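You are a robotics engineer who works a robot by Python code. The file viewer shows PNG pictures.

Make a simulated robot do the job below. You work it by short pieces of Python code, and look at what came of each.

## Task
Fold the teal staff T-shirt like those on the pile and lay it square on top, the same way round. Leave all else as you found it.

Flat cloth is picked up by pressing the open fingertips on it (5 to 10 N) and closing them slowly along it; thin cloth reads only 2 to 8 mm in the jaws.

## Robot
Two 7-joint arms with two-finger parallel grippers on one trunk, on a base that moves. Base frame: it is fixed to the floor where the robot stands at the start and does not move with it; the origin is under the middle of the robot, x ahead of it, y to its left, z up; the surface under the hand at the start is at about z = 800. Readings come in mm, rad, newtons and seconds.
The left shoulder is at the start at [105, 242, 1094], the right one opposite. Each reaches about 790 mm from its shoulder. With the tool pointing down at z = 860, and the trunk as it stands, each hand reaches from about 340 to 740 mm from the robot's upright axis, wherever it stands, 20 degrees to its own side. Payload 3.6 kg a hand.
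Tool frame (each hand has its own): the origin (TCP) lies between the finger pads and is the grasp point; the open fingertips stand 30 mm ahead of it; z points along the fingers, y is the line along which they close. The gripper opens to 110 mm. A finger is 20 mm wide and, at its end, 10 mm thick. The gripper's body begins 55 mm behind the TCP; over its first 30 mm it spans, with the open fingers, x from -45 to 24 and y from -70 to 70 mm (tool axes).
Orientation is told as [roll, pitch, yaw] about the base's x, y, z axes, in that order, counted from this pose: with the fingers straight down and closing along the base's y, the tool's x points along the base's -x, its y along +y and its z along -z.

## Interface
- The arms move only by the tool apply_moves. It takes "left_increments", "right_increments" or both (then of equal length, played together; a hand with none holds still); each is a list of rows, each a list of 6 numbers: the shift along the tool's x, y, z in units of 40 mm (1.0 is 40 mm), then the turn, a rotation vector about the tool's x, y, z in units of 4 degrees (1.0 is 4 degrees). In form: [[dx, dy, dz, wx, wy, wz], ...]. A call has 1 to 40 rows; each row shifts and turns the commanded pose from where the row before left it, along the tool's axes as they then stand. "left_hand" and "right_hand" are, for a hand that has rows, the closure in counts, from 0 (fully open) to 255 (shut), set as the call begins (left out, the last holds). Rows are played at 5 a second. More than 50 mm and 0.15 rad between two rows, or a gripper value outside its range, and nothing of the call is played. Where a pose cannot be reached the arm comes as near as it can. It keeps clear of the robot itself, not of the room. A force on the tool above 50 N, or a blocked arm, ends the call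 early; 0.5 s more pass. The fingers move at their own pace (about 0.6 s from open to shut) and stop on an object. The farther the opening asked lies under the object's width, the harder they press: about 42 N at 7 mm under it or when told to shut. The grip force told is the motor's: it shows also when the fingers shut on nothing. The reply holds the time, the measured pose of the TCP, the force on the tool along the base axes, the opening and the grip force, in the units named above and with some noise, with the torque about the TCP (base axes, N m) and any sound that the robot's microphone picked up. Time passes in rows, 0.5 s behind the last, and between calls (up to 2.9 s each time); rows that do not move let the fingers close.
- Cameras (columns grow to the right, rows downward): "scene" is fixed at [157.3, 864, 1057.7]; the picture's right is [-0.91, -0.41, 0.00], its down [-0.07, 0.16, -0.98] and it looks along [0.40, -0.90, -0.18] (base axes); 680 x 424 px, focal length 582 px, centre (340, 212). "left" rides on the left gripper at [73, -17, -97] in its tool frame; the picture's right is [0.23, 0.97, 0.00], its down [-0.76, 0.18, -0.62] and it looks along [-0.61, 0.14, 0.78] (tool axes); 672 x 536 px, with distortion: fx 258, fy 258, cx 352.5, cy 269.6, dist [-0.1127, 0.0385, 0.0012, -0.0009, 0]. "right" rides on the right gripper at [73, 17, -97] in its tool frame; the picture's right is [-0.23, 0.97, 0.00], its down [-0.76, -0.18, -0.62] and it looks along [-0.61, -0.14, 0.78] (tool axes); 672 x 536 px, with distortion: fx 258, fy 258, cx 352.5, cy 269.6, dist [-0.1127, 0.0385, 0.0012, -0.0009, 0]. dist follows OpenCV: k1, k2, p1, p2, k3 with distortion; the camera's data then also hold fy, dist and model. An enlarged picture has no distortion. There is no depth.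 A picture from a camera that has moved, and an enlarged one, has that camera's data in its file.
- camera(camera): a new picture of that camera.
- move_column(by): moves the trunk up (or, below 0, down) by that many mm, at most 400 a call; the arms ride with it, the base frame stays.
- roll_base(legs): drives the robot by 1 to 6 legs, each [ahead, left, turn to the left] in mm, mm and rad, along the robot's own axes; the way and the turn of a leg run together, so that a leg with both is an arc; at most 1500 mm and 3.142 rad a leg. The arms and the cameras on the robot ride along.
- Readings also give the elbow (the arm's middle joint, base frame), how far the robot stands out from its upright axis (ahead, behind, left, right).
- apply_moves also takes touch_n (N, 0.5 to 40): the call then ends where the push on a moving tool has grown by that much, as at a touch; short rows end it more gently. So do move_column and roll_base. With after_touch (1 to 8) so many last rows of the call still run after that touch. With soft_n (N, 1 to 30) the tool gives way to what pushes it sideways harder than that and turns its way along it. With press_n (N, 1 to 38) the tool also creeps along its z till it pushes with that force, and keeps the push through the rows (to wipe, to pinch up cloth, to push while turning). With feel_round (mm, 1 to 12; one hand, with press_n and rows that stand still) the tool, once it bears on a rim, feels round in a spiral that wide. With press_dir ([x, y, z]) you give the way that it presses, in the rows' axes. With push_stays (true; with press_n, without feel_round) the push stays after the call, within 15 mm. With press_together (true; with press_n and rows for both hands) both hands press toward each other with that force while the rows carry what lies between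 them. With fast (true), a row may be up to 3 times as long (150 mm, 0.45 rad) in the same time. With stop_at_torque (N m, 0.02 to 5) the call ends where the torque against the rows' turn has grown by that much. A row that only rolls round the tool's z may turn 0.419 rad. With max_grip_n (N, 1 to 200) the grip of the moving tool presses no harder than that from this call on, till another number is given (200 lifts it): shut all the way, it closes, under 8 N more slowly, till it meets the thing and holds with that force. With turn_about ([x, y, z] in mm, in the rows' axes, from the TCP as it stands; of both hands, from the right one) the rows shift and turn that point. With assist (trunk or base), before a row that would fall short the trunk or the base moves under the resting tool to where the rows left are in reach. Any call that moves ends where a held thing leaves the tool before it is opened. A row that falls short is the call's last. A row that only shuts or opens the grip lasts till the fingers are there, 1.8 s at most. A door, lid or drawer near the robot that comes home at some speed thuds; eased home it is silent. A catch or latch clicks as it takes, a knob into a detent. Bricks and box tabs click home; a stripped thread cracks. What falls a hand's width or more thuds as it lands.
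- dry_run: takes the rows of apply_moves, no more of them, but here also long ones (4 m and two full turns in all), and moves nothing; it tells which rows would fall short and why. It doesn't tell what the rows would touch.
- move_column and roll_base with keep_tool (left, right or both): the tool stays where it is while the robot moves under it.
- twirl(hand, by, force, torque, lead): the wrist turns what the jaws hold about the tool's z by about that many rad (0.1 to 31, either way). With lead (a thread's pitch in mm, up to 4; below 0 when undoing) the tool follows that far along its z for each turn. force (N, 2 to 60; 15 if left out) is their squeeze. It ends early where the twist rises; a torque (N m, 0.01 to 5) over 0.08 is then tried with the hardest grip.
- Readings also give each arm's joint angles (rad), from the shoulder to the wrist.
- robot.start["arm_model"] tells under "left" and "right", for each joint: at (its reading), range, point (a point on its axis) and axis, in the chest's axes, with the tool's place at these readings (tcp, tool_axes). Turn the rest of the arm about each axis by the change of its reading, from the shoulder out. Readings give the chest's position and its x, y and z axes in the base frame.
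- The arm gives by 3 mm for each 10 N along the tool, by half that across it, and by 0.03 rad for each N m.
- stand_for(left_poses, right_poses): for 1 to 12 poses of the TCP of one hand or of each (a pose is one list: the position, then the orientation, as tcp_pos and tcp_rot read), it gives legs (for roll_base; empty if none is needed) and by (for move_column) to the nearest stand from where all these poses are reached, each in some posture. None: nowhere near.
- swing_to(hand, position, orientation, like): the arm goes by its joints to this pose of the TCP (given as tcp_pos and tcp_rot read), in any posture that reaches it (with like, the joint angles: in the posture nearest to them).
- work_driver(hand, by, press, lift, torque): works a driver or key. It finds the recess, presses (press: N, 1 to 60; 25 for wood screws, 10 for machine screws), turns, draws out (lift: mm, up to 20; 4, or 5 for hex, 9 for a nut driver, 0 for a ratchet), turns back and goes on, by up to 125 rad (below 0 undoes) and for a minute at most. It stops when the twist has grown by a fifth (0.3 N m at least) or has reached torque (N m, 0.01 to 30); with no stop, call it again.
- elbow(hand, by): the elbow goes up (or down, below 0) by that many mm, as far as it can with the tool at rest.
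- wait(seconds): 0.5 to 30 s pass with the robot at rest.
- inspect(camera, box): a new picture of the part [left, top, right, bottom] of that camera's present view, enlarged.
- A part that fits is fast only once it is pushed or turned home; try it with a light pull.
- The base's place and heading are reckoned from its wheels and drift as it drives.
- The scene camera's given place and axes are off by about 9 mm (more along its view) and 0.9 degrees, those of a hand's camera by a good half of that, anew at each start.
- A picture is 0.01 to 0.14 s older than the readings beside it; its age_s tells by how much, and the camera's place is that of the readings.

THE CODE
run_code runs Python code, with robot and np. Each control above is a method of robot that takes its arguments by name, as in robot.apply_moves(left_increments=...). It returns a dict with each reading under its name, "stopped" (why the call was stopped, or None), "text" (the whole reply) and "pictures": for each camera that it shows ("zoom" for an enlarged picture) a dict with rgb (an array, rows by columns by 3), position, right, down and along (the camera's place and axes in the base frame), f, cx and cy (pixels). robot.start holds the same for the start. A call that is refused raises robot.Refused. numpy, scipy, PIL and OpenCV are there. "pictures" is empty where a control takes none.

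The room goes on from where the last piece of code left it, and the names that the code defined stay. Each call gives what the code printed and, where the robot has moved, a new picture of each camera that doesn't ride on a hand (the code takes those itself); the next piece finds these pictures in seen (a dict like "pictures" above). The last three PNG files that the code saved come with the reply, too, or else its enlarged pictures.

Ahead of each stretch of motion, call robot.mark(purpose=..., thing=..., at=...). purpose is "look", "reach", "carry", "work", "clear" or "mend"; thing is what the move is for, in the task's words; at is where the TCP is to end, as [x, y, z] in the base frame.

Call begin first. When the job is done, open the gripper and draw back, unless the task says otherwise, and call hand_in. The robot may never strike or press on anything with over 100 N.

Request:
begin()

```text
The code runs in /workdir/runs/start0.
t: 0.0
left_tcp_pos: [340.9, 457.1, 1032.7]
left_tcp_rot: [-0.001, 0.0, 0.001]
left_contact_force: [-0.3, -0.4, 0.7]
left_moment: [-0.03, -0.01, -0.02]
left_finger_gap: 109.9
left_gripper_force: 0.2
left_joint angles: [1.859, -0.23, 1.15, 2.124, 0.342, 2.456, 0.239]
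left_elbow: [414.6, 196.0, 1118.3]
right_tcp_pos: [500.4, -16.6, 989.0]
right_tcp_rot: [-0.001, -0.001, 0.001]
right_contact_force: [-0.1, -0.8, 0.0]
right_moment: [0.01, 0.01, 0.02]
right_finger_gap: 109.9
right_gripper_force: 0.1
right_joint angles: [2.241, 0.218, -1.85, 1.588, -1.656, 1.677, -2.377]
right_elbow: [390.2, -282.9, 1216.3]
trunk travel left (down, up): [-212.0, 552.0]
robot x, y, heading: [-0.7, -1.1, 0.001]
stands out: [560.0, 319.0, 527.0, 347.0]
chest position: [86.4, -0.6, 1098.4]
chest axes: [[0.9711, 0.0, -0.2386], [0.0, 1.0, -0.0001], [0.2386, 0.0001, 0.9711]]
at 0 s; pictures: scene
```

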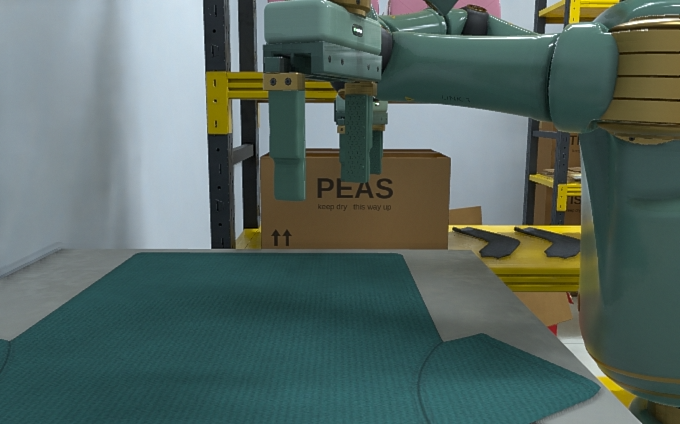

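```python
from PIL import Image
import json
def save(p,name):
    Image.fromarray(p['rgb']).save(name)
r=robot.camera(camera='left'); L0=r['pictures']['left']; save(L0,'l0.png')
r=robot.camera(camera='right'); R0=r['pictures']['right']; save(R0,'r0.png')
S0=robot.start['pictures']['scene']
for p in (L0,R0,S0):
    print({k:v for k,v in p.items() if k!='rgb'})
print(robot.start.keys())
print(robot.start['arm_model'])
```

```text
{'position': array([ 267.4,  439.5, 1129.4]), 'right': array([-0.2263,  0.9741,  0.0011]), 'down': array([0.7616, 0.1763, 0.6236]), 'along': array([ 0.6073,  0.1419, -0.7817]), 'f': 258.0, 'cx': 352.5, 'cy': 269.6, 'fy': 258.0, 'dist': array([-0.1127,  0.0385,  0.0012, -0.0009,  0.    ]), 'model': 'radial', 'age_s': 0.019}
{'position': array([ 4.2820e+02, -2.0000e-01,  1.0861e+03]), 'right': array([2.286e-01, 9.735e-01, 9.000e-04]), 'down': array([ 0.7617, -0.1794,  0.6227]), 'along': array([ 0.6064, -0.1416, -0.7824]), 'f': 258.0, 'cx': 352.5, 'cy': 269.6, 'fy': 258.0, 'dist': array([-0.1127,  0.0385,  0.0012, -0.0009,  0.    ]), 'model': 'radial', 'age_s': 0.032}
{'position': array([ 157.3,  864. , 1057.7]), 'right': array([-0.9143, -0.4051,  0.    ]), 'down': array([-0.0723,  0.1632, -0.9839]), 'along': array([ 0.3986, -0.8996, -0.1785]), 'f': 582.5, 'cx': 340.0, 'cy': 212.0, 'age_s': 0.033}
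dict_keys(['stopped', 'text', 't', 'left_tcp_pos', 'left_tcp_rot', 'left_contact_force', 'left_moment', 'left_finger_gap', 'left_gripper_force', 'left_joint angles', 'left_elbow', 'right_tcp_pos', 'right_tcp_rot', 'right_contact_force', 'right_moment', 'right_finger_gap', 'right_gripper_force', 'right_joint angles', 'right_elbow', 'trunk travel left (down, up)', 'robot x, y, heading', 'stands out', 'chest position', 'chest axes', 'pictures', 'arm_model'])
{'left': {'at': [1.85808, -0.23038, 1.15052, 2.12476, 0.34208, 2.45655, 0.23876], 'range': [[-1.15192, 2.96706], [-0.40143, 2.56563], [-2.56563, 2.56563], [0.03491, 2.51327], [-2.86234, 2.86234], [-2.86234, 2.86234], [-3.00197, 3.00197]], 'point': [[19.2, 173.6, 0.2], [19.2, 241.6, 0.2], [106.6, 220.2, 26.0], [312.9, 196.3, 99.6], [298.7, 285.0, 135.2], [216.5, 456.6, 181.8], [229.6, 456.6, 128.4]], 'axis': [[0.0, -1.0, -0.0001], [-0.284, -0.0001, 0.9588], [-0.9335, 0.2283, -0.2765], [-0.3486, -0.3973, 0.8489], [0.4197, -0.876, -0.2377], [-0.3179, -0.8417, 0.4364], [-0.2387, -0.0006, 0.9711]], 'slides': [False, False, False, False, False, False, False], 'tcp': [261.8, 456.7, -2.7], 'tool_axes': [[-0.9711, -0.0003, -0.2387], [-0.0004, 1.0, 0.0005], [0.2387, 0.0006, -0.9711]]}, 'right': {'at': [2.24153, 0.21817, -1.84987, 1.58755, -1.65562, 1.67779, -2.37679], 'range': [[-1.15192, 2.96706], [-0.40143, 2.56563], [-2.56563, 2.56563], [0.03491, 2.51327], [-2.86234, 2.86234], [-2.86234, 2.86234], [-3.00197, 3.00197]], 'point': [[19.2, -173.8, 0.1], [19.2, -241.8, 0.1], [90.8, -262.1, 57.0], [267.5, -282.0, 187.1], [319.6, -201.0, 195.9], [382.5, -16.5, 177.0], [395.6, -16.6, 123.6]], 'axis': [[0.0, -1.0, -0.0001], [0.622, 0.0001, -0.783], [0.7644, -0.2165, 0.6072], [-0.5513, 0.2688, 0.7898], [0.3214, 0.942, -0.0963], [-0.4631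, 0.6247, -0.6288], [0.2384, -0.0001, -0.9712]], 'slides': [False, False, False, False, False, False, False], 'tcp': [427.8, -16.6, -7.5], 'tool_axes': [[-0.9712, -0.0002, -0.2384], [-0.0001, 1.0, -0.0001], [0.2384, -0.0001, -0.9712]]}}
at 0 s; pictures: l0.png, r0.png
```

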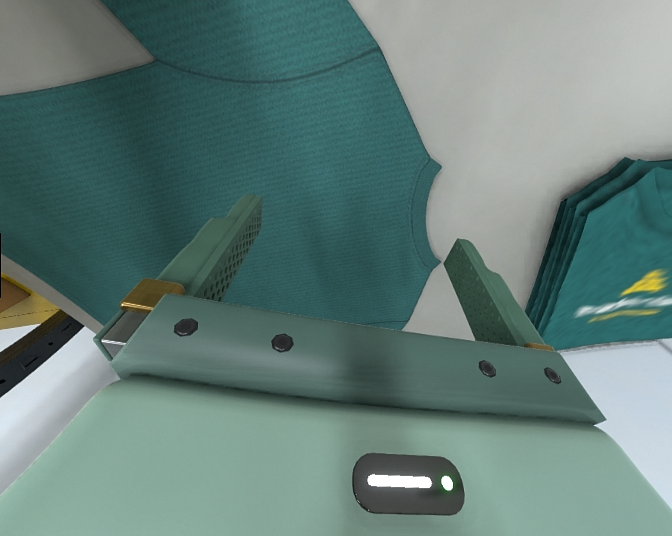

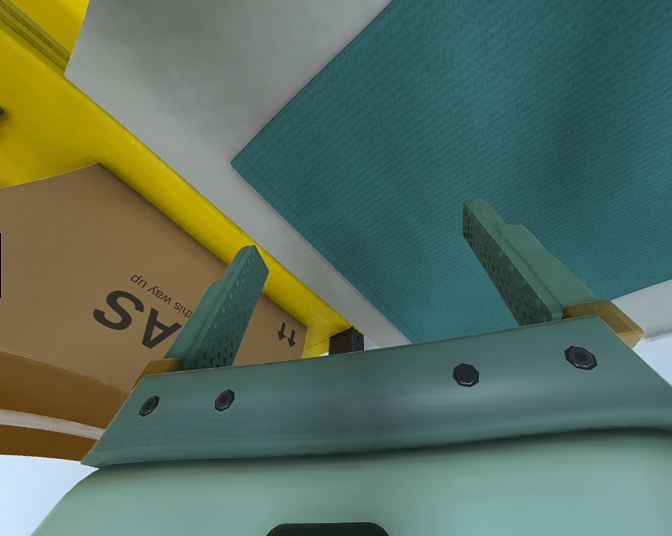

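```python
import cv2
def proj(p,P):
    P=np.asarray(P,float)
    d=P-np.asarray(p['position'])
    x=d@np.asarray(p['right']); y=d@np.asarray(p['down']); z=d@np.asarray(p['along'])
    zz=np.where(z>1e-3,z,np.nan)
    a=x/zz; b=y/zz
    if p.get('dist') is not None and 'dist' in p:
        k1,k2,p1,p2,k3=p['dist']
        r2=a*a+b*b
        rad=1+k1*r2+k2*r2**2+k3*r2**3
        a2=a*rad+2*p1*a*b+p2*(r2+2*a*a); b2=b*rad+p1*(r2+2*b*b)+2*p2*a*b
        a,b=a2,b2
    return np.stack([p['cx']+p['f']*a,p['cy']+p.get('fy',p['f'])*b],-1)
def ray(p,u,v):
    a=(u-p['cx'])/p['f']; b=(v-p['cy'])/p.get('fy',p['f'])
    if 'dist' in p and p['dist'] is not None:
        K=np.array([[p['f'],0,p['cx']],[0,p.get('fy',p['f']),p['cy']],[0,0,1.]])
        a,b=cv2.undistortPointsIter(np.array([[[u,v]]],float),K,np.asarray(p['dist'],float),None,None,(3,100,1e-9))[0,0]
    d=a*np.asarray(p['right'])+b*np.asarray(p['down'])+np.asarray(p['along'])
    return d/np.linalg.norm(d)
def hit(p,u,v,z=800):
    d=ray(p,u,v); o=np.asarray(p['position'])
    return o+d*(z-o[2])/d[2]
def ortho(p,x0=150,x1=1100,y0=-300,y1=1100,z=800,s=1.0,grid=100):
    # image: up = +x, left = +y
    xs=np.arange(x1,x0,-1/s); ys=np.arange(y1,y0,-1/s)
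    X,Y=np.meshgrid(xs,ys,indexing='ij')
    uv=proj(p,np.stack([X,Y,np.full_like(X,z)],-1)).astype(np.float32)
    uv=np.nan_to_num(uv,nan=-10)
    im=cv2.remap(p['rgb'],uv[...,0],uv[...,1],cv2.INTER_CUBIC)
    if grid:
        im=im.copy()
        ov=im.copy()
        for x in range(int(np.ceil(x0/grid))*grid,int(x1)+1,grid):
            r=int((x1-x)*s); cv2.line(ov,(0,r),(im.shape[1],r),(255,255,255),1)
        for y in range(int(np.ceil(y0/grid))*grid,int(y1)+1,grid):
            c=int((y1-y)*s); cv2.line(ov,(c,0),(c,im.shape[0]),(255,255,255),1)
        im=cv2.addWeighted(im,0.75,ov,0.25,0)
        for x in range(int(np.ceil(x0/grid))*grid,int(x1)+1,grid):
            r=int((x1-x)*s); cv2.putText(im,str(x),(2,r-2),0,0.4,(255,60,60),1)
        for y in range(int(np.ceil(y0/grid))*grid,int(y1)+1,grid):
            c=int((y1-y)*s); cv2.putText(im,str(y),(c+2,12),0,0.4,(255,60,60),1)
    return im
for n,p in (('oL',L0),('oR',R0),('oS',S0)):
    Image.fromarray(ortho(p,s=0.8)).save(n+'.png')
```

```text
at 0 s; pictures: oL.png, oR.png, oS.png
```

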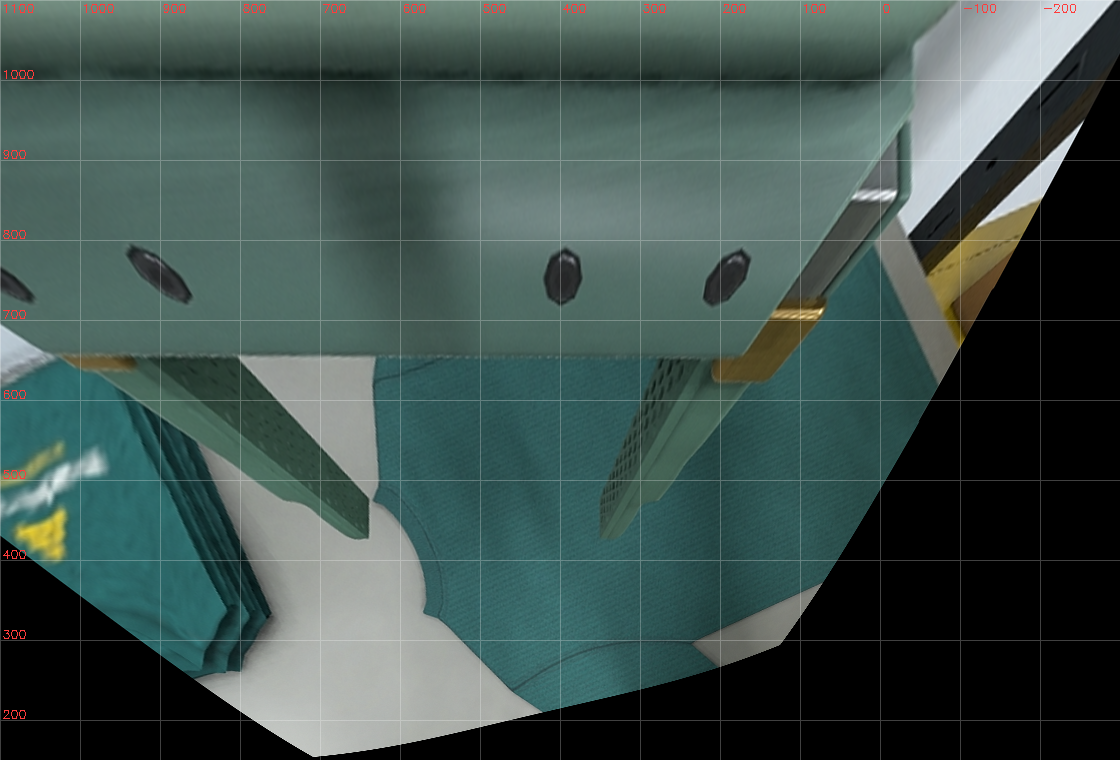

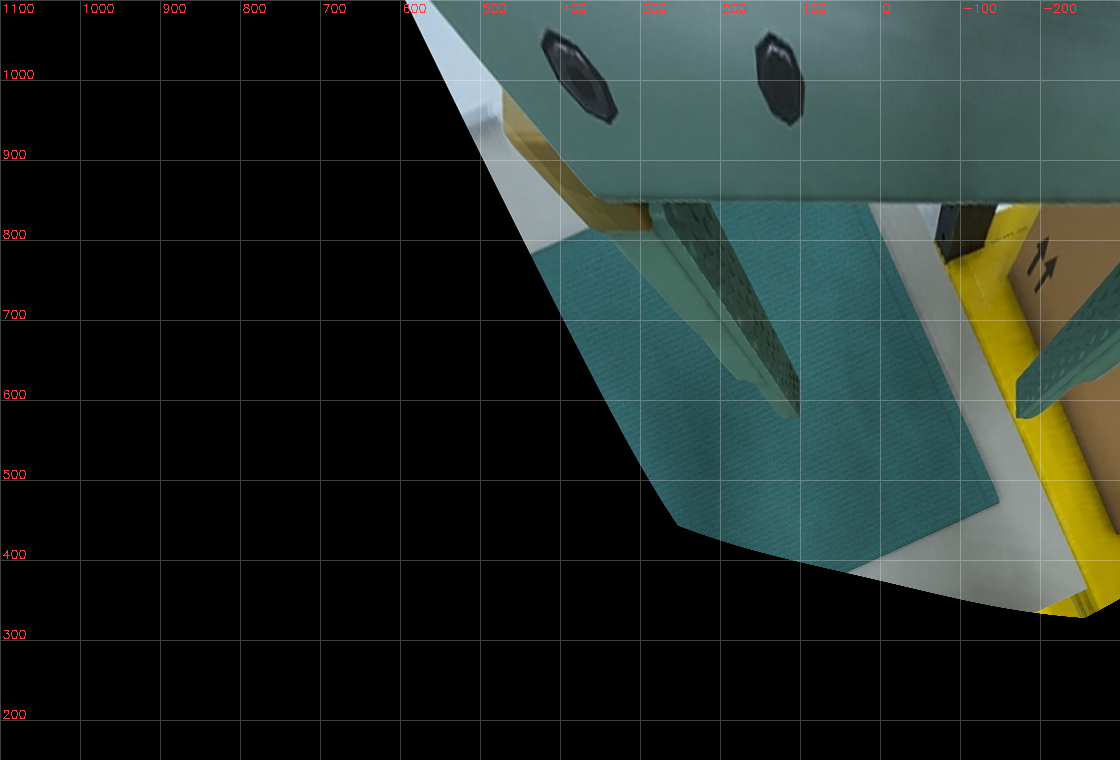

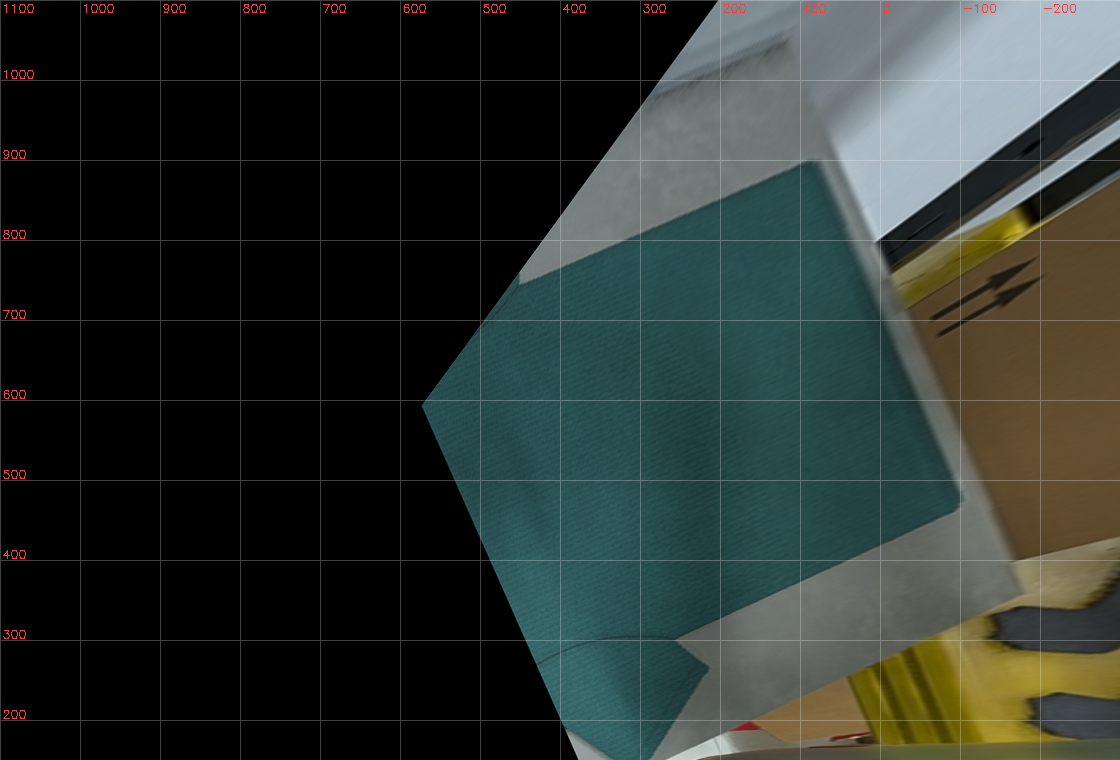

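```python
r=robot.inspect(camera='left',box=[500,130,672,370]); Z1=r['pictures']['zoom']; save(Z1,'z1.png')
print({k:v for k,v in Z1.items() if k!='rgb'},Z1['rgb'].shape)
r=robot.inspect(camera='left',box=[330,100,530,340]); Z2=r['pictures']['zoom']; save(Z2,'z2.png')
r=robot.inspect(camera='scene',box=[340,212,680,424]); Z3=r['pictures']['zoom']; save(Z3,'z3.png')
```

```text
{'position': array([ 267.4,  439.5, 1129.4]), 'right': array([-0.2263,  0.9741,  0.0011]), 'down': array([0.7616, 0.1763, 0.6236]), 'along': array([ 0.6073,  0.1419, -0.7817]), 'f': 529.8, 'cx': -99.2, 'cy': 314.2, 'age_s': 0.019} (538, 672, 3)
at 0 s; pictures: z1.png, z2.png, z3.png
```

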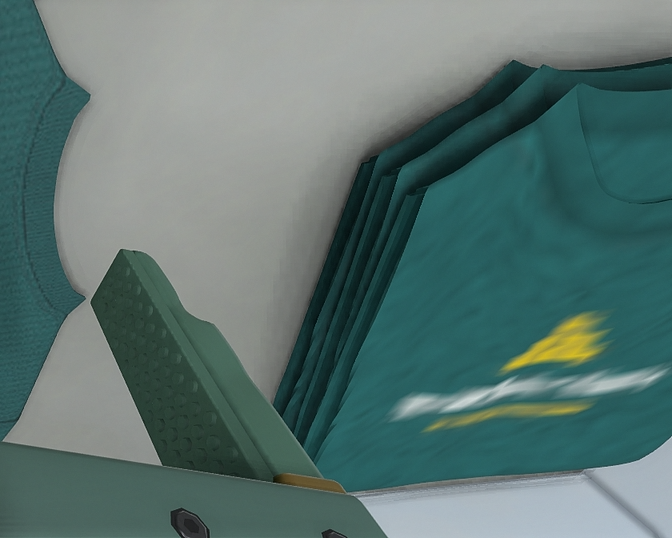

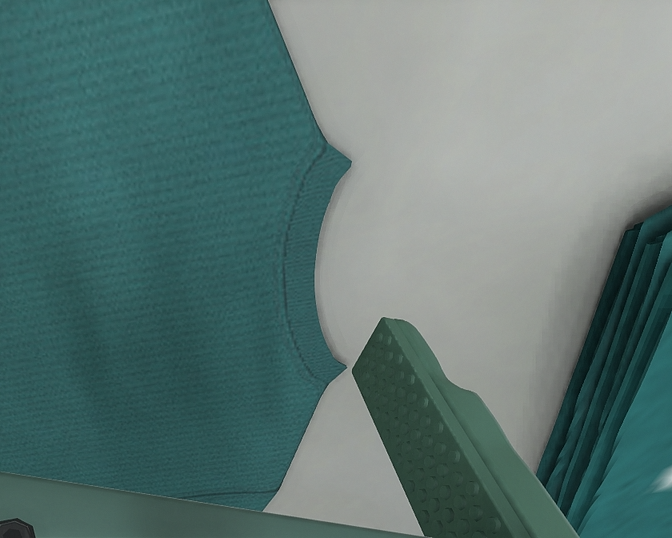

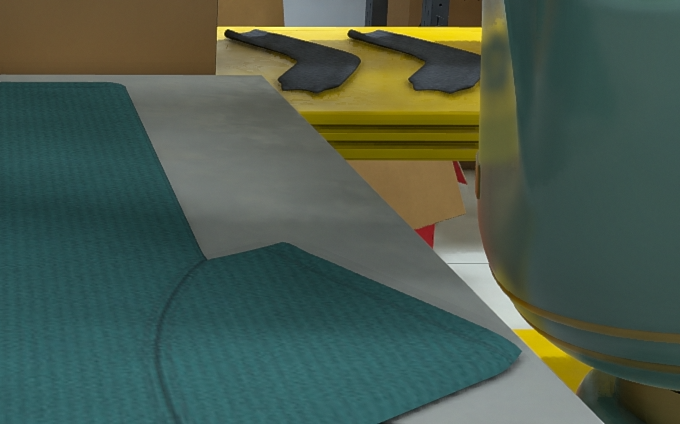

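```python
from scipy.spatial.transform import Rotation as Rot
pts={'R hem near':(R0,231,162),'R side':(R0,391,1),'R hem2':(R0,411,343),'R tablecorner':(R0,65,76),'R table near':(R0,87,1),'R table end':(R0,362,335),
'L collar near':(L0,441,167),'L collar far':(L0,441,262),'L armpit':(L0,156,61),'L shoulder near':(L0,380,47),'L shoulder far':(L0,405,324),'L side':(L0,1,95),
'S hem near':(S0,402,253.5),'S hem far':(S0,136,252.5),'S armpit near':(S0,443,342),'S armpit far':(S0,11,341),'S sleeve low':(S0,483,333),'S sleeve tip':(S0,601,388),'S table c':(S0,471,250),'S table e':(S0,641,423),'S table far':(S0,62,247)}
th=np.radians(24)
def tv(P,th=th): return np.array([P[0]*np.cos(th)+P[1]*np.sin(th),-P[0]*np.sin(th)+P[1]*np.cos(th)])
for k,(p,u,v) in pts.items():
    P=hit(p,u,v,802); print(k,P.round(0),tv(P).round(0))
def bp(v,u,z,th=th): return [v*np.cos(th)-u*np.sin(th),v*np.sin(th)+u*np.cos(th),z]
for vl,vr in ((930,845),(860,845),(800,800),(750,750),(300,385)):
    try:
        r=robot.stand_for(left_poses=[bp(vl,190,830)+[0,0,th]],right_poses=[bp(vr,-305,830)+[0,0,th]])
        print(vl,vr,r['text'] if r else r)
    except Exception as e: print(e)
```

```text
R hem near [ 472. -146.  802.] [ 372. -325.]
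R side [386.  42. 802.] [ 369. -118.]
R hem2 [843.  14. 802.] [ 775. -330.]
R tablecorner [ 366. -256.  802.] [ 230. -383.]
R table near [ 336. -193.  802.] [ 228. -313.]
R table end [797. -69. 802.] [ 700. -387.]
L collar near [335. 570. 802.] [538. 385.]
L collar far [474. 634. 802.] [691. 386.]
L armpit [297. 238. 802.] [368.  96.]
L shoulder near [237. 461. 802.] [404. 325.]
L shoulder far [632. 631. 802.] [834. 319.]
L side [371.  75. 802.] [370. -82.]
S hem near [462. -94. 802.] [ 384. -273.]
S hem far [896.  91. 802.] [ 856. -281.]
S armpit near [299. 264. 802.] [380. 119.]
S armpit far [737. 455. 802.] [858. 115.]
S sleeve low [264. 219. 802.] [330.  93.]
S sleeve tip [140. 309. 802.] [253. 226.]
S table c [ 356. -169.  802.] [ 256. -299.]
S table e [109. 362. 802.] [247. 286.]
S table far [1051.  115.  802.] [1007. -323.]
930 845 legs: None
by: None
860 845 legs: None
by: None
800 800 legs: None
by: None
750 750 legs: None
by: None
300 385 legs: [[0.0, -75.0, 0.0]]
by: 100.0
at 0 s; pictures: scene
```

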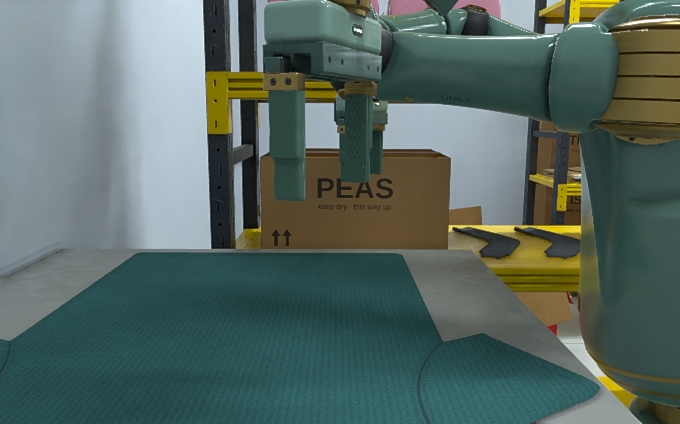

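```python
R00=np.diag([-1.,1,-1])
def rpy2R(r): return Rot.from_euler('xyz',r).as_matrix()@R00
def R2rpy(R): return Rot.from_matrix(R@R00.T).as_euler('xyz')
def Rt(yaw=0,lean=0,side=0):
    # table-frame: yaw about the tool axis first, lean>0: fingers point away from robot (+v); side>0: fingers point to +u
    return (Rot.from_euler('z',th)*Rot.from_euler('y',-np.radians(lean))*Rot.from_euler('x',np.radians(side))*Rot.from_euler('z',np.radians(yaw))).as_matrix()@R00
def pose(v,u,z,yaw=0,lean=0,side=0): return list(map(float,bp(v,u,z)))+list(map(float,R2rpy(Rt(yaw,lean,side))))
for lean in (0,20,35,50):
  for v in (650,700,750,800,850,900,950):
    r=robot.stand_for(left_poses=[pose(v,190,830,0,lean)])
    r2=robot.stand_for(right_poses=[pose(v,-305,830,0,lean)])
    print(lean,v,r['legs'],r['by'],'|',r2['legs'],r2['by'])
```

```text
0 650 [] 0.0 | [[75.0, 0.0, 0.0], [0.0, 0.0, 0.524]] 0.0
0 700 [] -100.0 | [[75.0, 0.0, 0.0], [0.0, 0.0, 1.047]] 0.0
0 750 [[75.0, 0.0, 0.0], [0.0, 0.0, -0.262]] 0.0 | [[75.0, 0.0, 0.0], [0.0, 0.0, 1.047]] 0.0
0 800 [[0.0, 150.0, 0.0], [0.0, 0.0, -0.524]] 0.0 | [[150.0, 0.0, 0.0], [0.0, 0.0, 1.047]] 100.0
0 850 [[75.0, 150.0, 0.0], [0.0, 0.0, -0.524]] 100.0 | [[150.0, 0.0, 0.0], [0.0, 0.0, 1.047]] 100.0
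0 900 [[75.0, 150.0, 0.0], [0.0, 0.0, -0.524]] 100.0 | None None
0 950 None None | None None
20 650 [] 0.0 | [[75.0, 0.0, 0.0], [0.0, 0.0, 0.262]] 0.0
20 700 [] 0.0 | [[75.0, 0.0, 0.0], [0.0, 0.0, 0.524]] 0.0
20 750 [] -100.0 | [[75.0, 0.0, 0.0], [0.0, 0.0, 0.524]] 0.0
20 800 [[75.0, 0.0, 0.0]] 0.0 | [[75.0, 0.0, 0.0], [0.0, 0.0, 1.047]] 0.0
20 850 [[75.0, 0.0, 0.0], [0.0, 0.0, -0.262]] 0.0 | [[150.0, 0.0, 0.0], [0.0, 0.0, 1.047]] 100.0
20 900 [[75.0, 150.0, 0.0], [0.0, 0.0, -0.524]] 100.0 | [[150.0, 0.0, 0.0], [0.0, 0.0, 1.047]] 100.0
20 950 [[75.0, 150.0, 0.0], [0.0, 0.0, -0.524]] 100.0 | None None
35 650 [] 0.0 | [] -200.0
35 700 [] 0.0 | [[75.0, 0.0, 0.0], [0.0, 0.0, 0.262]] 0.0
35 750 [] 0.0 | [[75.0, 0.0, 0.0], [0.0, 0.0, 0.524]] 0.0
35 800 [] -100.0 | [[75.0, 0.0, 0.0], [0.0, 0.0, 1.047]] 0.0
35 850 [] -200.0 | [[75.0, 0.0, 0.0], [0.0, 0.0, 1.047]] 0.0
35 900 [[0.0, 150.0, 0.0], [0.0, 0.0, -0.524]] 0.0 | [[150.0, 0.0, 0.0], [0.0, 0.0, 1.047]] 100.0
35 950 [[75.0, 150.0, 0.0], [0.0, 0.0, -0.524]] 100.0 | [[150.0, 0.0, 0.0], [0.0, 0.0, 1.047]] 100.0
50 650 [] 0.0 | [] -100.0
50 700 [] 0.0 | [] -200.0
50 750 [] 0.0 | [[75.0, 0.0, 0.0], [0.0, 0.0, 0.262]] 0.0
50 800 [] 0.0 | [[75.0, 0.0, 0.0], [0.0, 0.0, 0.524]] 0.0
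50 850 [] -100.0 | [[75.0, 0.0, 0.0], [0.0, 0.0, 1.047]] 0.0
50 900 [] -200.0 | [[75.0, 0.0, 0.0], [0.0, 0.0, 1.047]] 0.0
50 950 [] -200.0 | [[75.0, 0.0, 0.0], [0.0, 0.0, 1.047]] 0.0
at 0 s; pictures: scene
```

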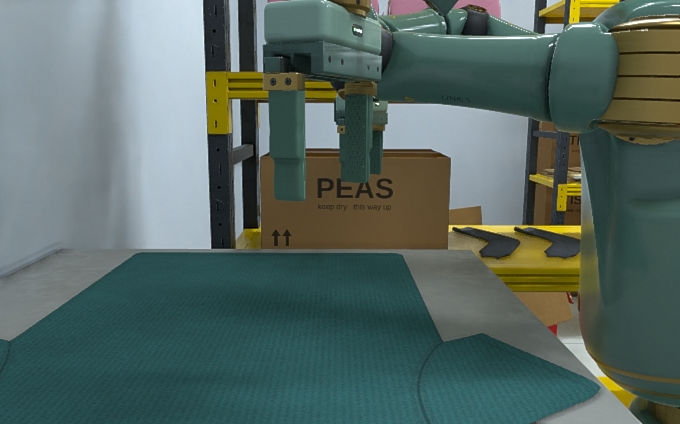

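```python
def tri(obs):
    A=np.zeros((3,3)); b=np.zeros(3)
    for p,u,v in obs:
        d=ray(p,u,v); o=np.asarray(p['position']); M=np.eye(3)-np.outer(d,d); A+=M; b+=M@o
    X=np.linalg.solve(A,b)
    return X,[float(np.linalg.norm(np.cross(X-np.asarray(p['position']),ray(p,u,v)))) for p,u,v in obs]
for nm,(u,v),zs in (('collar b',(514,60),(805,810,815)),('collar m',(544,65),(820,825,830)),('collar t',(581,83),(835,845,855)),('corner b',(362,163),(802,808)),('corner t',(412,195),(830,840,850)),('logo L',(392,410),(835,845,855)),('logo R',(668,378),(835,845,855)),('far edge',(360,492),(835,845,855)),('far edge2',(590,470),(835,845,855)),('side t',(318,465),(835,845,855))):
    print(nm,[(z,tv(hit(Z1,u,v,z)).round(0).tolist()) for z in zs])
X,e=tri([(S0,282,238),(R0,287,333)]); print('arrows',X.round(),tv(X).round(),e)
X,e=tri([(S0,449,156),(R0,2,345)]); print('?',X.round(),tv(X).round(),e)
# room behind / beside: ask for near poses
for v,u in ((200,-60),(100,-60),(0,-60),(-150,-60),(300,-500),(300,700),(300,1000)):
    r=robot.stand_for(left_poses=[pose(v,u+240,830),pose(v+330,u+240,830)],right_poses=[pose(v,u-240,830),pose(v+330,u-240,830)])
    print(v,u,r['legs'],r['by'], None if not r['legs'] else tv(r['legs'][0][:2]).round())
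r=robot.inspect(camera='left',box=[560,230,672,360]); Z4=r['pictures']['zoom']; save(Z4,'z4.png')
r=robot.inspect(camera='left',box=[540,140,672,250]); Z5=r['pictures']['zoom']; save(Z5,'z5.png')
```

```text
collar b [(805, [562.0, 620.0]), (810, [560.0, 615.0]), (815, [558.0, 610.0])]
collar m [(820, [562.0, 623.0]), (825, [560.0, 617.0]), (830, [557.0, 612.0])]
collar t [(835, [569.0, 631.0]), (845, [564.0, 619.0]), (855, [559.0, 608.0])]
corner b [(802, [614.0, 559.0]), (808, [610.0, 554.0])]
corner t [(830, [625.0, 573.0]), (840, [619.0, 564.0]), (850, [612.0, 555.0])]
logo L [(835, [832.0, 630.0]), (845, [818.0, 619.0]), (855, [804.0, 607.0])]
logo R [(835, [832.0, 830.0]), (845, [818.0, 812.0]), (855, [804.0, 794.0])]
far edge [(835, [956.0, 645.0]), (845, [938.0, 633.0]), (855, [920.0, 621.0])]
far edge2 [(835, [958.0, 843.0]), (845, [940.0, 825.0]), (855, [922.0, 806.0])]
side t [(835, [901.0, 592.0]), (845, [885.0, 582.0]), (855, [869.0, 572.0])]
arrows [ 776. -211.  781.] [ 624. -508.] [6.613956601146897, 6.6139566011469135]
? [ 474. -284.  972.] [ 317. -452.] [45.13962586749562, 45.139625867495745]
200 -60 [[150.0, -75.0, 0.0], [0.0, 0.0, 0.262]] 200.0 [ 107. -130.]
100 -60 [[75.0, 0.0, 0.0], [0.0, 0.0, 0.262]] 200.0 [ 69. -31.]
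0 -60 [] 200.0 None
-150 -60 [] 200.0 None
300 -500 None None None
300 700 None None None
300 1000 None None None
at 0 s; pictures: scene, z4.png, z5.png
```

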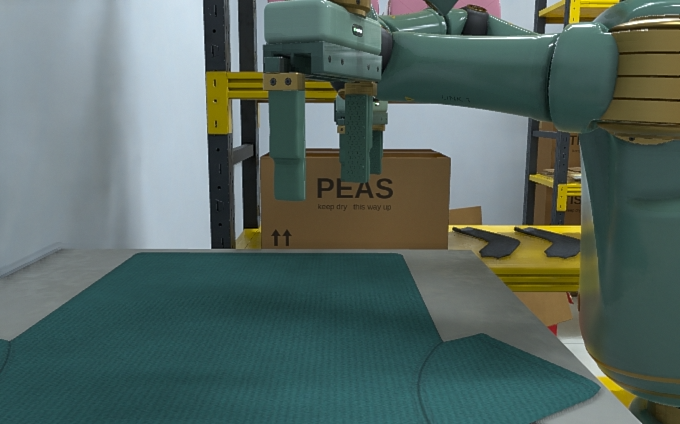

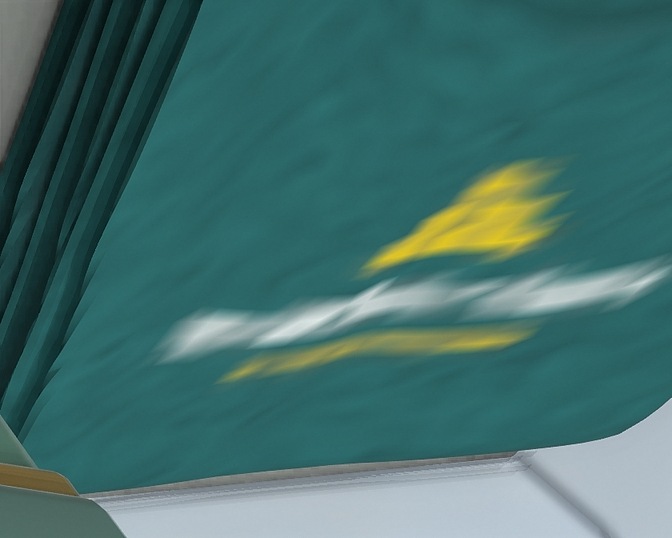

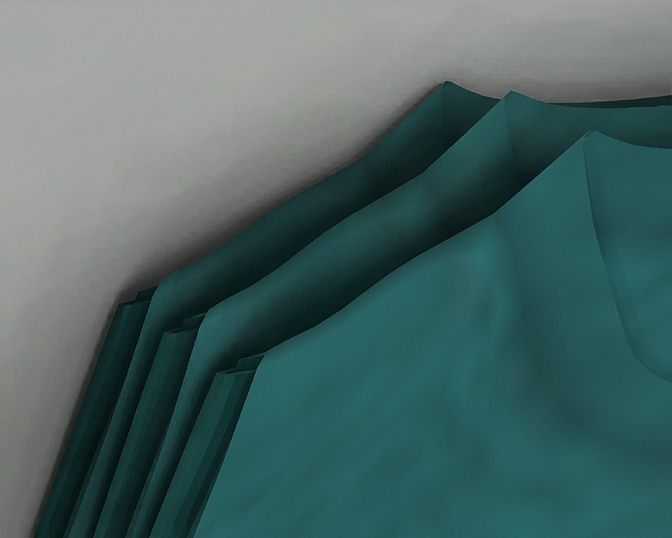

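```python
r=robot.inspect(camera='scene',box=[180,0,520,270]); Z6=r['pictures']['zoom']; save(Z6,'z6.png')
r=robot.inspect(camera='scene',box=[420,0,680,330]); Z7=r['pictures']['zoom']; save(Z7,'z7.png')
r=robot.inspect(camera='right',box=[0,0,420,400]); Z8=r['pictures']['zoom']; save(Z8,'z8.png')
r=robot.dry_run(right_increments=[[0,0,1,0,0,0]]*3); print(r)
```

```text
{'stopped': None, 'text': 'every row is in reach', 'every row is in reach': '', 'pictures': {}}
at 0 s; pictures: scene, z6.png, z7.png, z8.png
```

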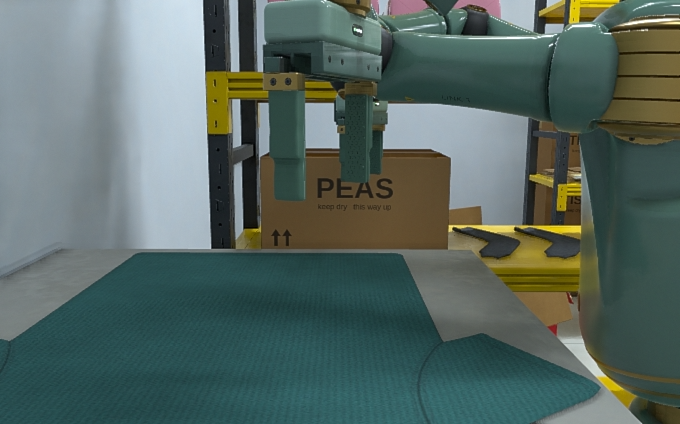

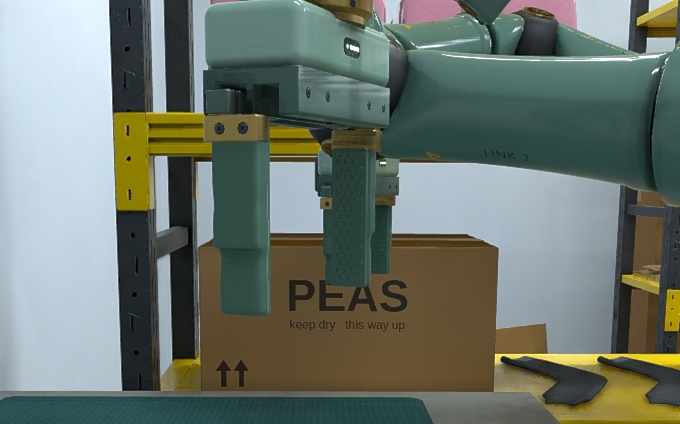

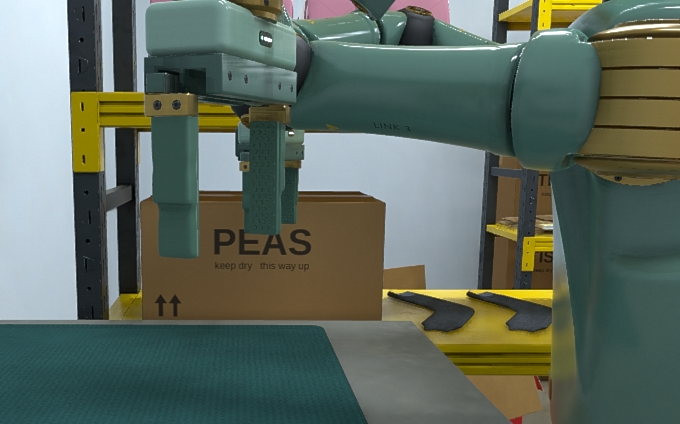

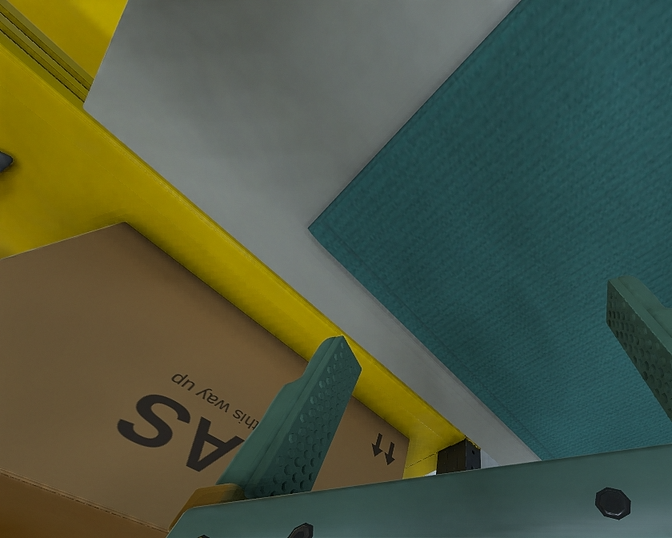

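```python
from scipy.optimize import least_squares
def adj(p,x):
    q=dict(p); R=Rot.from_rotvec(x[:3]).as_matrix()
    for k in ('right','down','along'): q[k]=R@np.asarray(p[k])
    q['position']=np.asarray(p['position'])+x[3:6]
    return q
def z2o(Z,P,u,v):  # pixel of zoom -> pixel of parent
    return proj(P,np.asarray(Z['position'])+1000*ray(Z,u,v))
corr=[(hit(R0,231,162,802),(402,253.5)),(hit(L0,156,61,802),(443,342)),(hit(R0,65,76,800),(471,250))]
# fingertips of both hands
for P,px in (([340.9+10,457.1+55,1002.7],z2o(Z6,S0,222,313)),([340.9-10,457.1-55,1002.7],z2o(Z6,S0,369,284)),([500.4-10,-16.6-55,959],z2o(Z6,S0,390,272))):
    corr.append((np.array(P),px))
def res(x):
    q=adj(S0,x)
    return np.concatenate([proj(q,P)-np.array(px) for P,px in corr]+[x[:3]/0.01*1.5,x[3:]/8*1.5])
s=least_squares(res,np.zeros(6)); xS=s.x; print(xS, res(xS).round(1))
S1=adj(S0,xS)
for k,(p,u,v) in pts.items():
    if k[0]=='S':
        P=hit(S1,u,v,802); print(k,tv(P).round(0))
for nm,o in {'arrows':[(S1,*z2o(Z6,S0,232,373)),(Z8,383,449)],'S letter':[(S1,*z2o(Z6,S0,395,296)),(Z8,153,421)],'up':[(S1,*z2o(Z6,S0,399,325)),(Z8,179,381)]}.items():
    X,e=tri(o); print(nm,X.round(),tv(X).round(),np.round(e,1))
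def hitu(p,u,v,U):
    d=ray(p,u,v); o=np.asarray(p['position']); n=np.array([-np.sin(th),np.cos(th),0]); X=o+d*(U-o@n)/(d@n); return np.r_[tv(X),X[2]].round()
for U in (-440,-470,-500):
    print(U,'shelf top',hitu(S1,520,268,U),hitu(S1,520,291,U),'upper beam',hitu(S1,240,72,U),hitu(S1,240,100,U),'post',hitu(S1,232,200,U),'| R shelf edge',hitu(R0,20,38,U),hitu(R0,250,245,U))
```

```text
[-9.11494825e-03  2.65138022e-03  3.96901806e-03 -6.76371685e+00
 -7.66372055e+00  4.19124918e+00] [ 0.2  0.4  0.5  2.2  1.3 -1.9  3.3 -1.6 -4.   1.2 -1.5 -0.8 -1.4  0.4
  0.6 -1.3 -1.4  0.8]
S hem near [ 372. -329.]
S hem far [ 863. -323.]
S armpit near [368.  90.]
S armpit far [859.  95.]
S sleeve low [315.  62.]
S sleeve tip [236. 200.]
S table c [ 237. -360.]
S table e [229. 264.]
S table far [1018. -363.]
arrows [ 765. -203.  797.] [ 616. -497.] [5. 5.]
S letter [ 568. -311.  899.] [ 393. -515.] [1.4 1.4]
up [ 559. -306.  860.] [ 386. -507.] [0.1 0.1]
-440 shelf top [ 116. -440.  745.] [ 113. -440.  696.] upper beam [ 683. -440. 1135.] [ 684. -440. 1081.] post [ 705. -440.  883.] | R shelf edge [ 154. -440.  722.] [ 469. -440.  742.]
-470 shelf top [ 107. -470.  737.] [ 104. -470.  687.] upper beam [ 688. -470. 1137.] [ 689. -470. 1082.] post [ 711. -470.  878.] | R shelf edge [ 128. -470.  680.] [ 478. -470.  704.]
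-500 shelf top [  97. -500.  729.] [  94. -500.  677.] upper beam [ 693. -500. 1138.] [ 695. -500. 1082.] post [ 716. -500.  874.] | R shelf edge [ 101. -500.  639.] [ 487. -500.  665.]
at 0 s; pictures: none, as the robot has not moved
```

```python
for v,u in ((-700,0),(-900,0),(-1100,0),(-900,400),(-900,800),(600,700),(600,900),(600,1100),(600,1400),(600,-700)):
    r=robot.stand_for(left_poses=[pose(v,u,900)])
    print(v,u,r['legs'],r['by'], None if not r['legs'] else tv(r['legs'][0][:2]).round())
AM=robot.start['arm_model']
def fk(side,q):
    m=AM[side]; R=np.eye(3); t=np.zeros(3); P=[]
    for i in range(7):
        p=np.array(m['point'][i]); a=np.array(m['axis'][i]); a=a/np.linalg.norm(a)
        P.append(R@p+t)
        Ri=Rot.from_rotvec(a*(q[i]-m['at'][i])).as_matrix()
        t=R@(p-Ri@p)+t; R=R@Ri
    return R@np.array(m['tcp'])+t, R@np.array(m['tool_axes']).T, P
st=robot.start
for s_ in ('left','right'):
    p,R,P=fk(s_,st[s_+'_joint angles']); C=np.array(st['chest axes']).T; c=np.array(st['chest position'])
    print(c+C@p,R2rpy(C@R),c+C@P[3],c+C@P[5])
```

```text
-700 0 [[-375.0, -225.0, 0.0]] 0.0 [-434.  -53.]
-900 0 [[-525.0, -375.0, 0.0]] 0.0 [-632. -129.]
-1100 0 [[-750.0, -375.0, 0.0]] 0.0 [-838.  -38.]
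-900 400 [[-600.0, -150.0, 0.0]] 100.0 [-609.  107.]
-900 800 [[-750.0, 75.0, 0.0]] 100.0 [-655.  374.]
600 700 [[-75.0, 225.0, 0.0]] 0.0 [ 23. 236.]
600 900 [[-150.0, 450.0, 0.0]] 0.0 [ 46. 472.]
600 1100 [[-150.0, 600.0, 0.0]] 100.0 [107. 609.]
600 1400 None None None
600 -700 [[150.0, -75.0, 0.0], [0.0, 0.0, -1.571]] 0.0 [ 107. -130.]
[ 340.01781235  456.30016598 1033.6651801 ] [ 1.16775673e-03 -3.00950533e-04  2.11636176e-06] [ 414.01237374  195.82163371 1120.74279614] [ 340.00995042  456.09020629 1223.64162431]
[499.99250625 -17.10232779 988.72825334] [-1.63280191e-04  4.60760671e-05  1.34833585e-03] [ 390.88364167 -282.52948402 1216.1434849 ] [ 499.99058172  -16.98804423 1178.7047784 ]
at 0 s; pictures: scene
```

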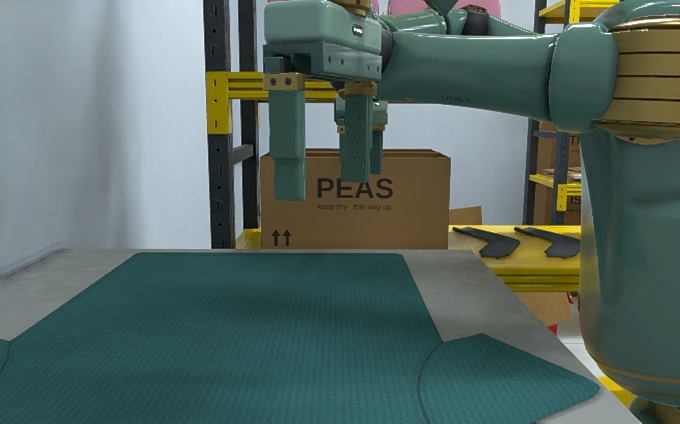

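```python
def chest_of(bv,bu,head=0,cx=87,cz=1098.4,pitch=0.241):
    h=th+np.radians(head); b=np.array(bp(bv,bu,0.))
    C=(Rot.from_euler('z',h)*Rot.from_euler('y',pitch)).as_matrix()
    return b+np.array([cx*np.cos(h),cx*np.sin(h),cz]),C
def swivel(S,E,W,side):
    n=(W-S)/np.linalg.norm(W-S); up=np.array([0,0,1.]); up=up-n*(up@n); up/=np.linalg.norm(up)
    out=np.cross(up,n)*(1 if side=='left' else -1)
    e=E-S; return np.degrees(np.arctan2(e@up,e@out))
def ik(side,c,C,P,R,sw,q0):
    lo,hi=np.array(AM[side]['range']).T
    def f(q):
        p,Rr,J=fk(side,q); J=[c+C@j for j in J]
        d=(swivel(J[1],J[3],J[5],side)-sw+180)%360-180
        return np.r_[c+C@p-P,200*Rot.from_matrix(C@Rr@R.T).as_rotvec(),d*1.0]
    s=least_squares(f,np.clip(q0,lo+0.051,hi-0.051),bounds=(lo+0.05,hi-0.05),max_nfev=40)
    p,Rr,J=fk(side,s.x)
    return s.x,np.linalg.norm(s.fun),c+C@J[3]
def T3(P): return np.r_[tv(P),P[2]].round()
np.set_printoptions(suppress=True,precision=2,linewidth=160)
c,C=chest_of(-170,80)
for side,poses in (('right',[(388,-300,830,0,0),(240,-300,850,0,0),(400,-300,850,0,-30)]),('left',[(275,165,830,30,0),(150,165,850,30,0),(500,165,850,-30,0)])):
    for ps in poses:
        print(side,ps)
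        for order in ([30,50,70],[0,-30,-60,-90,-120]):
            q=np.array(st[side+'_joint angles'])
            for sw in (order if side=='right' else order[::-1]):
                q,e,E=ik(side,c,C,np.array(bp(*ps[:3])),Rt(ps[3],ps[4]),sw,q)
                print('   ',sw,q,round(e,1),T3(E))
```

```text
right (388, -300, 830, 0, 0)
    30 [ 2.18  0.89 -2.39  1.55 -1.67  1.24 -2.95] 8.6 [ 142. -391. 1151.]
    50 [ 2.24  0.82 -2.52  1.54 -1.55  1.16 -2.95] 14.9 [ 150. -379. 1167.]
    70 [ 2.24  0.81 -2.52  1.53 -1.55  1.16 -2.95] 33.2 [ 153. -376. 1166.]
    0 [ 1.87  1.02 -1.9   1.59 -2.03  1.5  -2.95] 21.2 [ 124. -413. 1096.]
    -30 [ 1.63  1.05 -1.56  1.63 -2.24  1.65 -2.95] 42.3 [ 113. -418. 1061.]
    -60 [ 1.44  1.05 -1.31  1.67 -2.38  1.74 -2.95] 66.4 [ 105. -419. 1035.]
    -90 [ 1.29  1.04 -1.12  1.69 -2.48  1.8  -2.95] 91.9 [  99. -417. 1015.]
    -120 [ 1.18  1.02 -0.97  1.72 -2.57  1.85 -2.95] 118.3 [  94. -414.  998.]
right (240, -300, 850, 0, 0)
    30 [ 2.47  1.32 -2.52  2.13 -2.02  1.49 -2.83] 13.8 [  24. -460. 1133.]
    50 [ 2.46  1.28 -2.52  2.12 -2.01  1.47 -2.82] 33.0 [  33. -456. 1138.]
    70 [ 2.45  1.25 -2.52  2.1  -1.99  1.46 -2.81] 52.2 [  42. -453. 1142.]
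    0 [ 1.49  1.43 -1.42  2.15 -2.24  1.76 -2.95] 3.3 [   6. -467. 1075.]
    -30 [ 0.94  1.39 -0.82  2.18 -2.38  1.88 -2.95] 29.4 [   1. -465. 1047.]
    -60 [ 0.71  1.33 -0.56  2.21 -2.47  1.96 -2.95] 56.6 [  -2. -461. 1026.]
    -90 [ 0.59  1.28 -0.42  2.23 -2.54  2.01 -2.95] 84.2 [  -5. -458. 1010.]
    -120 [ 0.52  1.24 -0.33  2.24 -2.59  2.06 -2.95] 112.1 [  -7. -454.  996.]
right (400, -300, 850, 0, -30)
    30 [ 2.14  0.72 -2.38  1.4  -1.61  1.59 -2.95] 82.1 [ 176. -353. 1155.]
    50 [ 2.2   0.66 -2.51  1.4  -1.5   1.51 -2.95] 82.5 [ 182. -340. 1170.]
    70 [ 2.2   0.65 -2.52  1.39 -1.49  1.51 -2.95] 86.6 [ 184. -337. 1170.]
    0 [ 2.04  0.8  -2.18  1.4  -1.77  1.7  -2.95] 87.5 [ 169. -368. 1132.]
    -30 [ 1.93  0.85 -1.98  1.42 -1.92  1.8  -2.95] 99.3 [ 161. -379. 1109.]
    -60 [ 1.82  0.89 -1.8   1.43 -2.04  1.89 -2.95] 115.6 [ 155. -386. 1089.]
    -90 [ 1.71  0.91 -1.62  1.45 -2.15  1.96 -2.95] 135.2 [ 149. -390. 1070.]
    -120 [ 1.6   0.92 -1.46  1.46 -2.24  2.02 -2.95] 156.9 [ 144. -393. 1053.]
left (275, 165, 830, 30, 0)
    70 [ 2.01 -0.35  2.52  1.18  0.52  1.77  2.56] 188.0 [ 233.  230. 1130.]
    50 [ 1.66 -0.35  2.52  0.19 -0.18  2.34  2.95] 169.1 [ 228.  230. 1026.]
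    30 [ 1.67 -0.35  2.52  0.19 -0.2   2.37  2.95] 169.0 [ 228.  230. 1028.]
    -120 [ 2.09 -0.35  2.52  1.43  0.69  1.67  2.35] 208.6 [ 230.  230. 1153.]
    -90 [ 2.09 -0.35  2.52  1.45  0.7   1.66  2.34] 225.6 [ 229.  230. 1155.]
    -60 [ 2.1  -0.35  2.52  1.47  0.72  1.65  2.32] 245.2 [ 229.  230. 1156.]
    -30 [ 1.61 -0.35  2.06  0.08  0.15  2.46  2.95] 166.2 [ 229.  238. 1020.]
    0 [ 1.58 -0.35  1.47  0.08  0.72  2.48  2.95] 166.2 [ 231.  241. 1028.]
left (150, 165, 850, 30, 0)
    70 [ 2.38 -0.35  2.52  2.46  1.11  1.49  1.43] 195.4 [ 200.  230. 1235.]
    50 [ 2.39 -0.35  2.52  2.46  1.1   1.49  1.44] 202.7 [ 199.  230. 1237.]
    30 [ 2.4  -0.35  2.52  2.46  1.09  1.48  1.45] 211.6 [ 198.  230. 1240.]
    -120 [ 2.29 -0.35  2.52  2.46  1.17  1.55  1.33] 213.2 [ 211.  230. 1212.]
    -90 [ 2.28 -0.35  2.52  2.46  1.18  1.56  1.31] 229.5 [ 213.  230. 1207.]
    -60 [ 2.26 -0.35  2.52  2.46  1.19  1.58  1.29] 248.3 [ 215.  230. 1202.]
    -30 [ 2.42 -0.35  2.52  2.46  1.07  1.47  1.47] 246.2 [ 194.  230. 1247.]
    0 [ 2.41 -0.35  2.52  2.46  1.08  1.47  1.46] 227.6 [ 196.  230. 1243.]
left (500, 165, 850, -30, 0)
    70 [ 1.79 -0.33  2.42  0.19  0.19  1.73  2.29] 10.7 [ 236.  238. 1066.]
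    50 [ 1.77 -0.35  2.15  0.19  0.45  1.76  2.26] 10.7 [ 236.  238. 1065.]
    30 [ 1.76 -0.35  2.08  0.19  0.51  1.77  2.25] 10.7 [ 236.  238. 1065.]
    -120 [ 1.49 -0.35  0.35  0.48  1.96  2.14  2.03] 8.0 [ 226.  224. 1027.]
    -90 [ 1.4  -0.25 -0.11  0.64  2.32  2.28  2.06] 0.0 [ 224.  242. 1000.]
    -60 [ 1.44 -0.11 -0.54  0.66  2.81  2.23  2.25] 3.8 [ 232.  271. 1005.]
    -30 [ 1.42 -0.08 -0.62  0.75  2.81  2.3   2.25] 31.5 [231. 279. 997.]
    0 [ 1.41 -0.06 -0.68  0.81  2.81  2.35  2.26] 59.5 [230. 285. 994.]
at 0 s; pictures: none, as the robot has not moved
```

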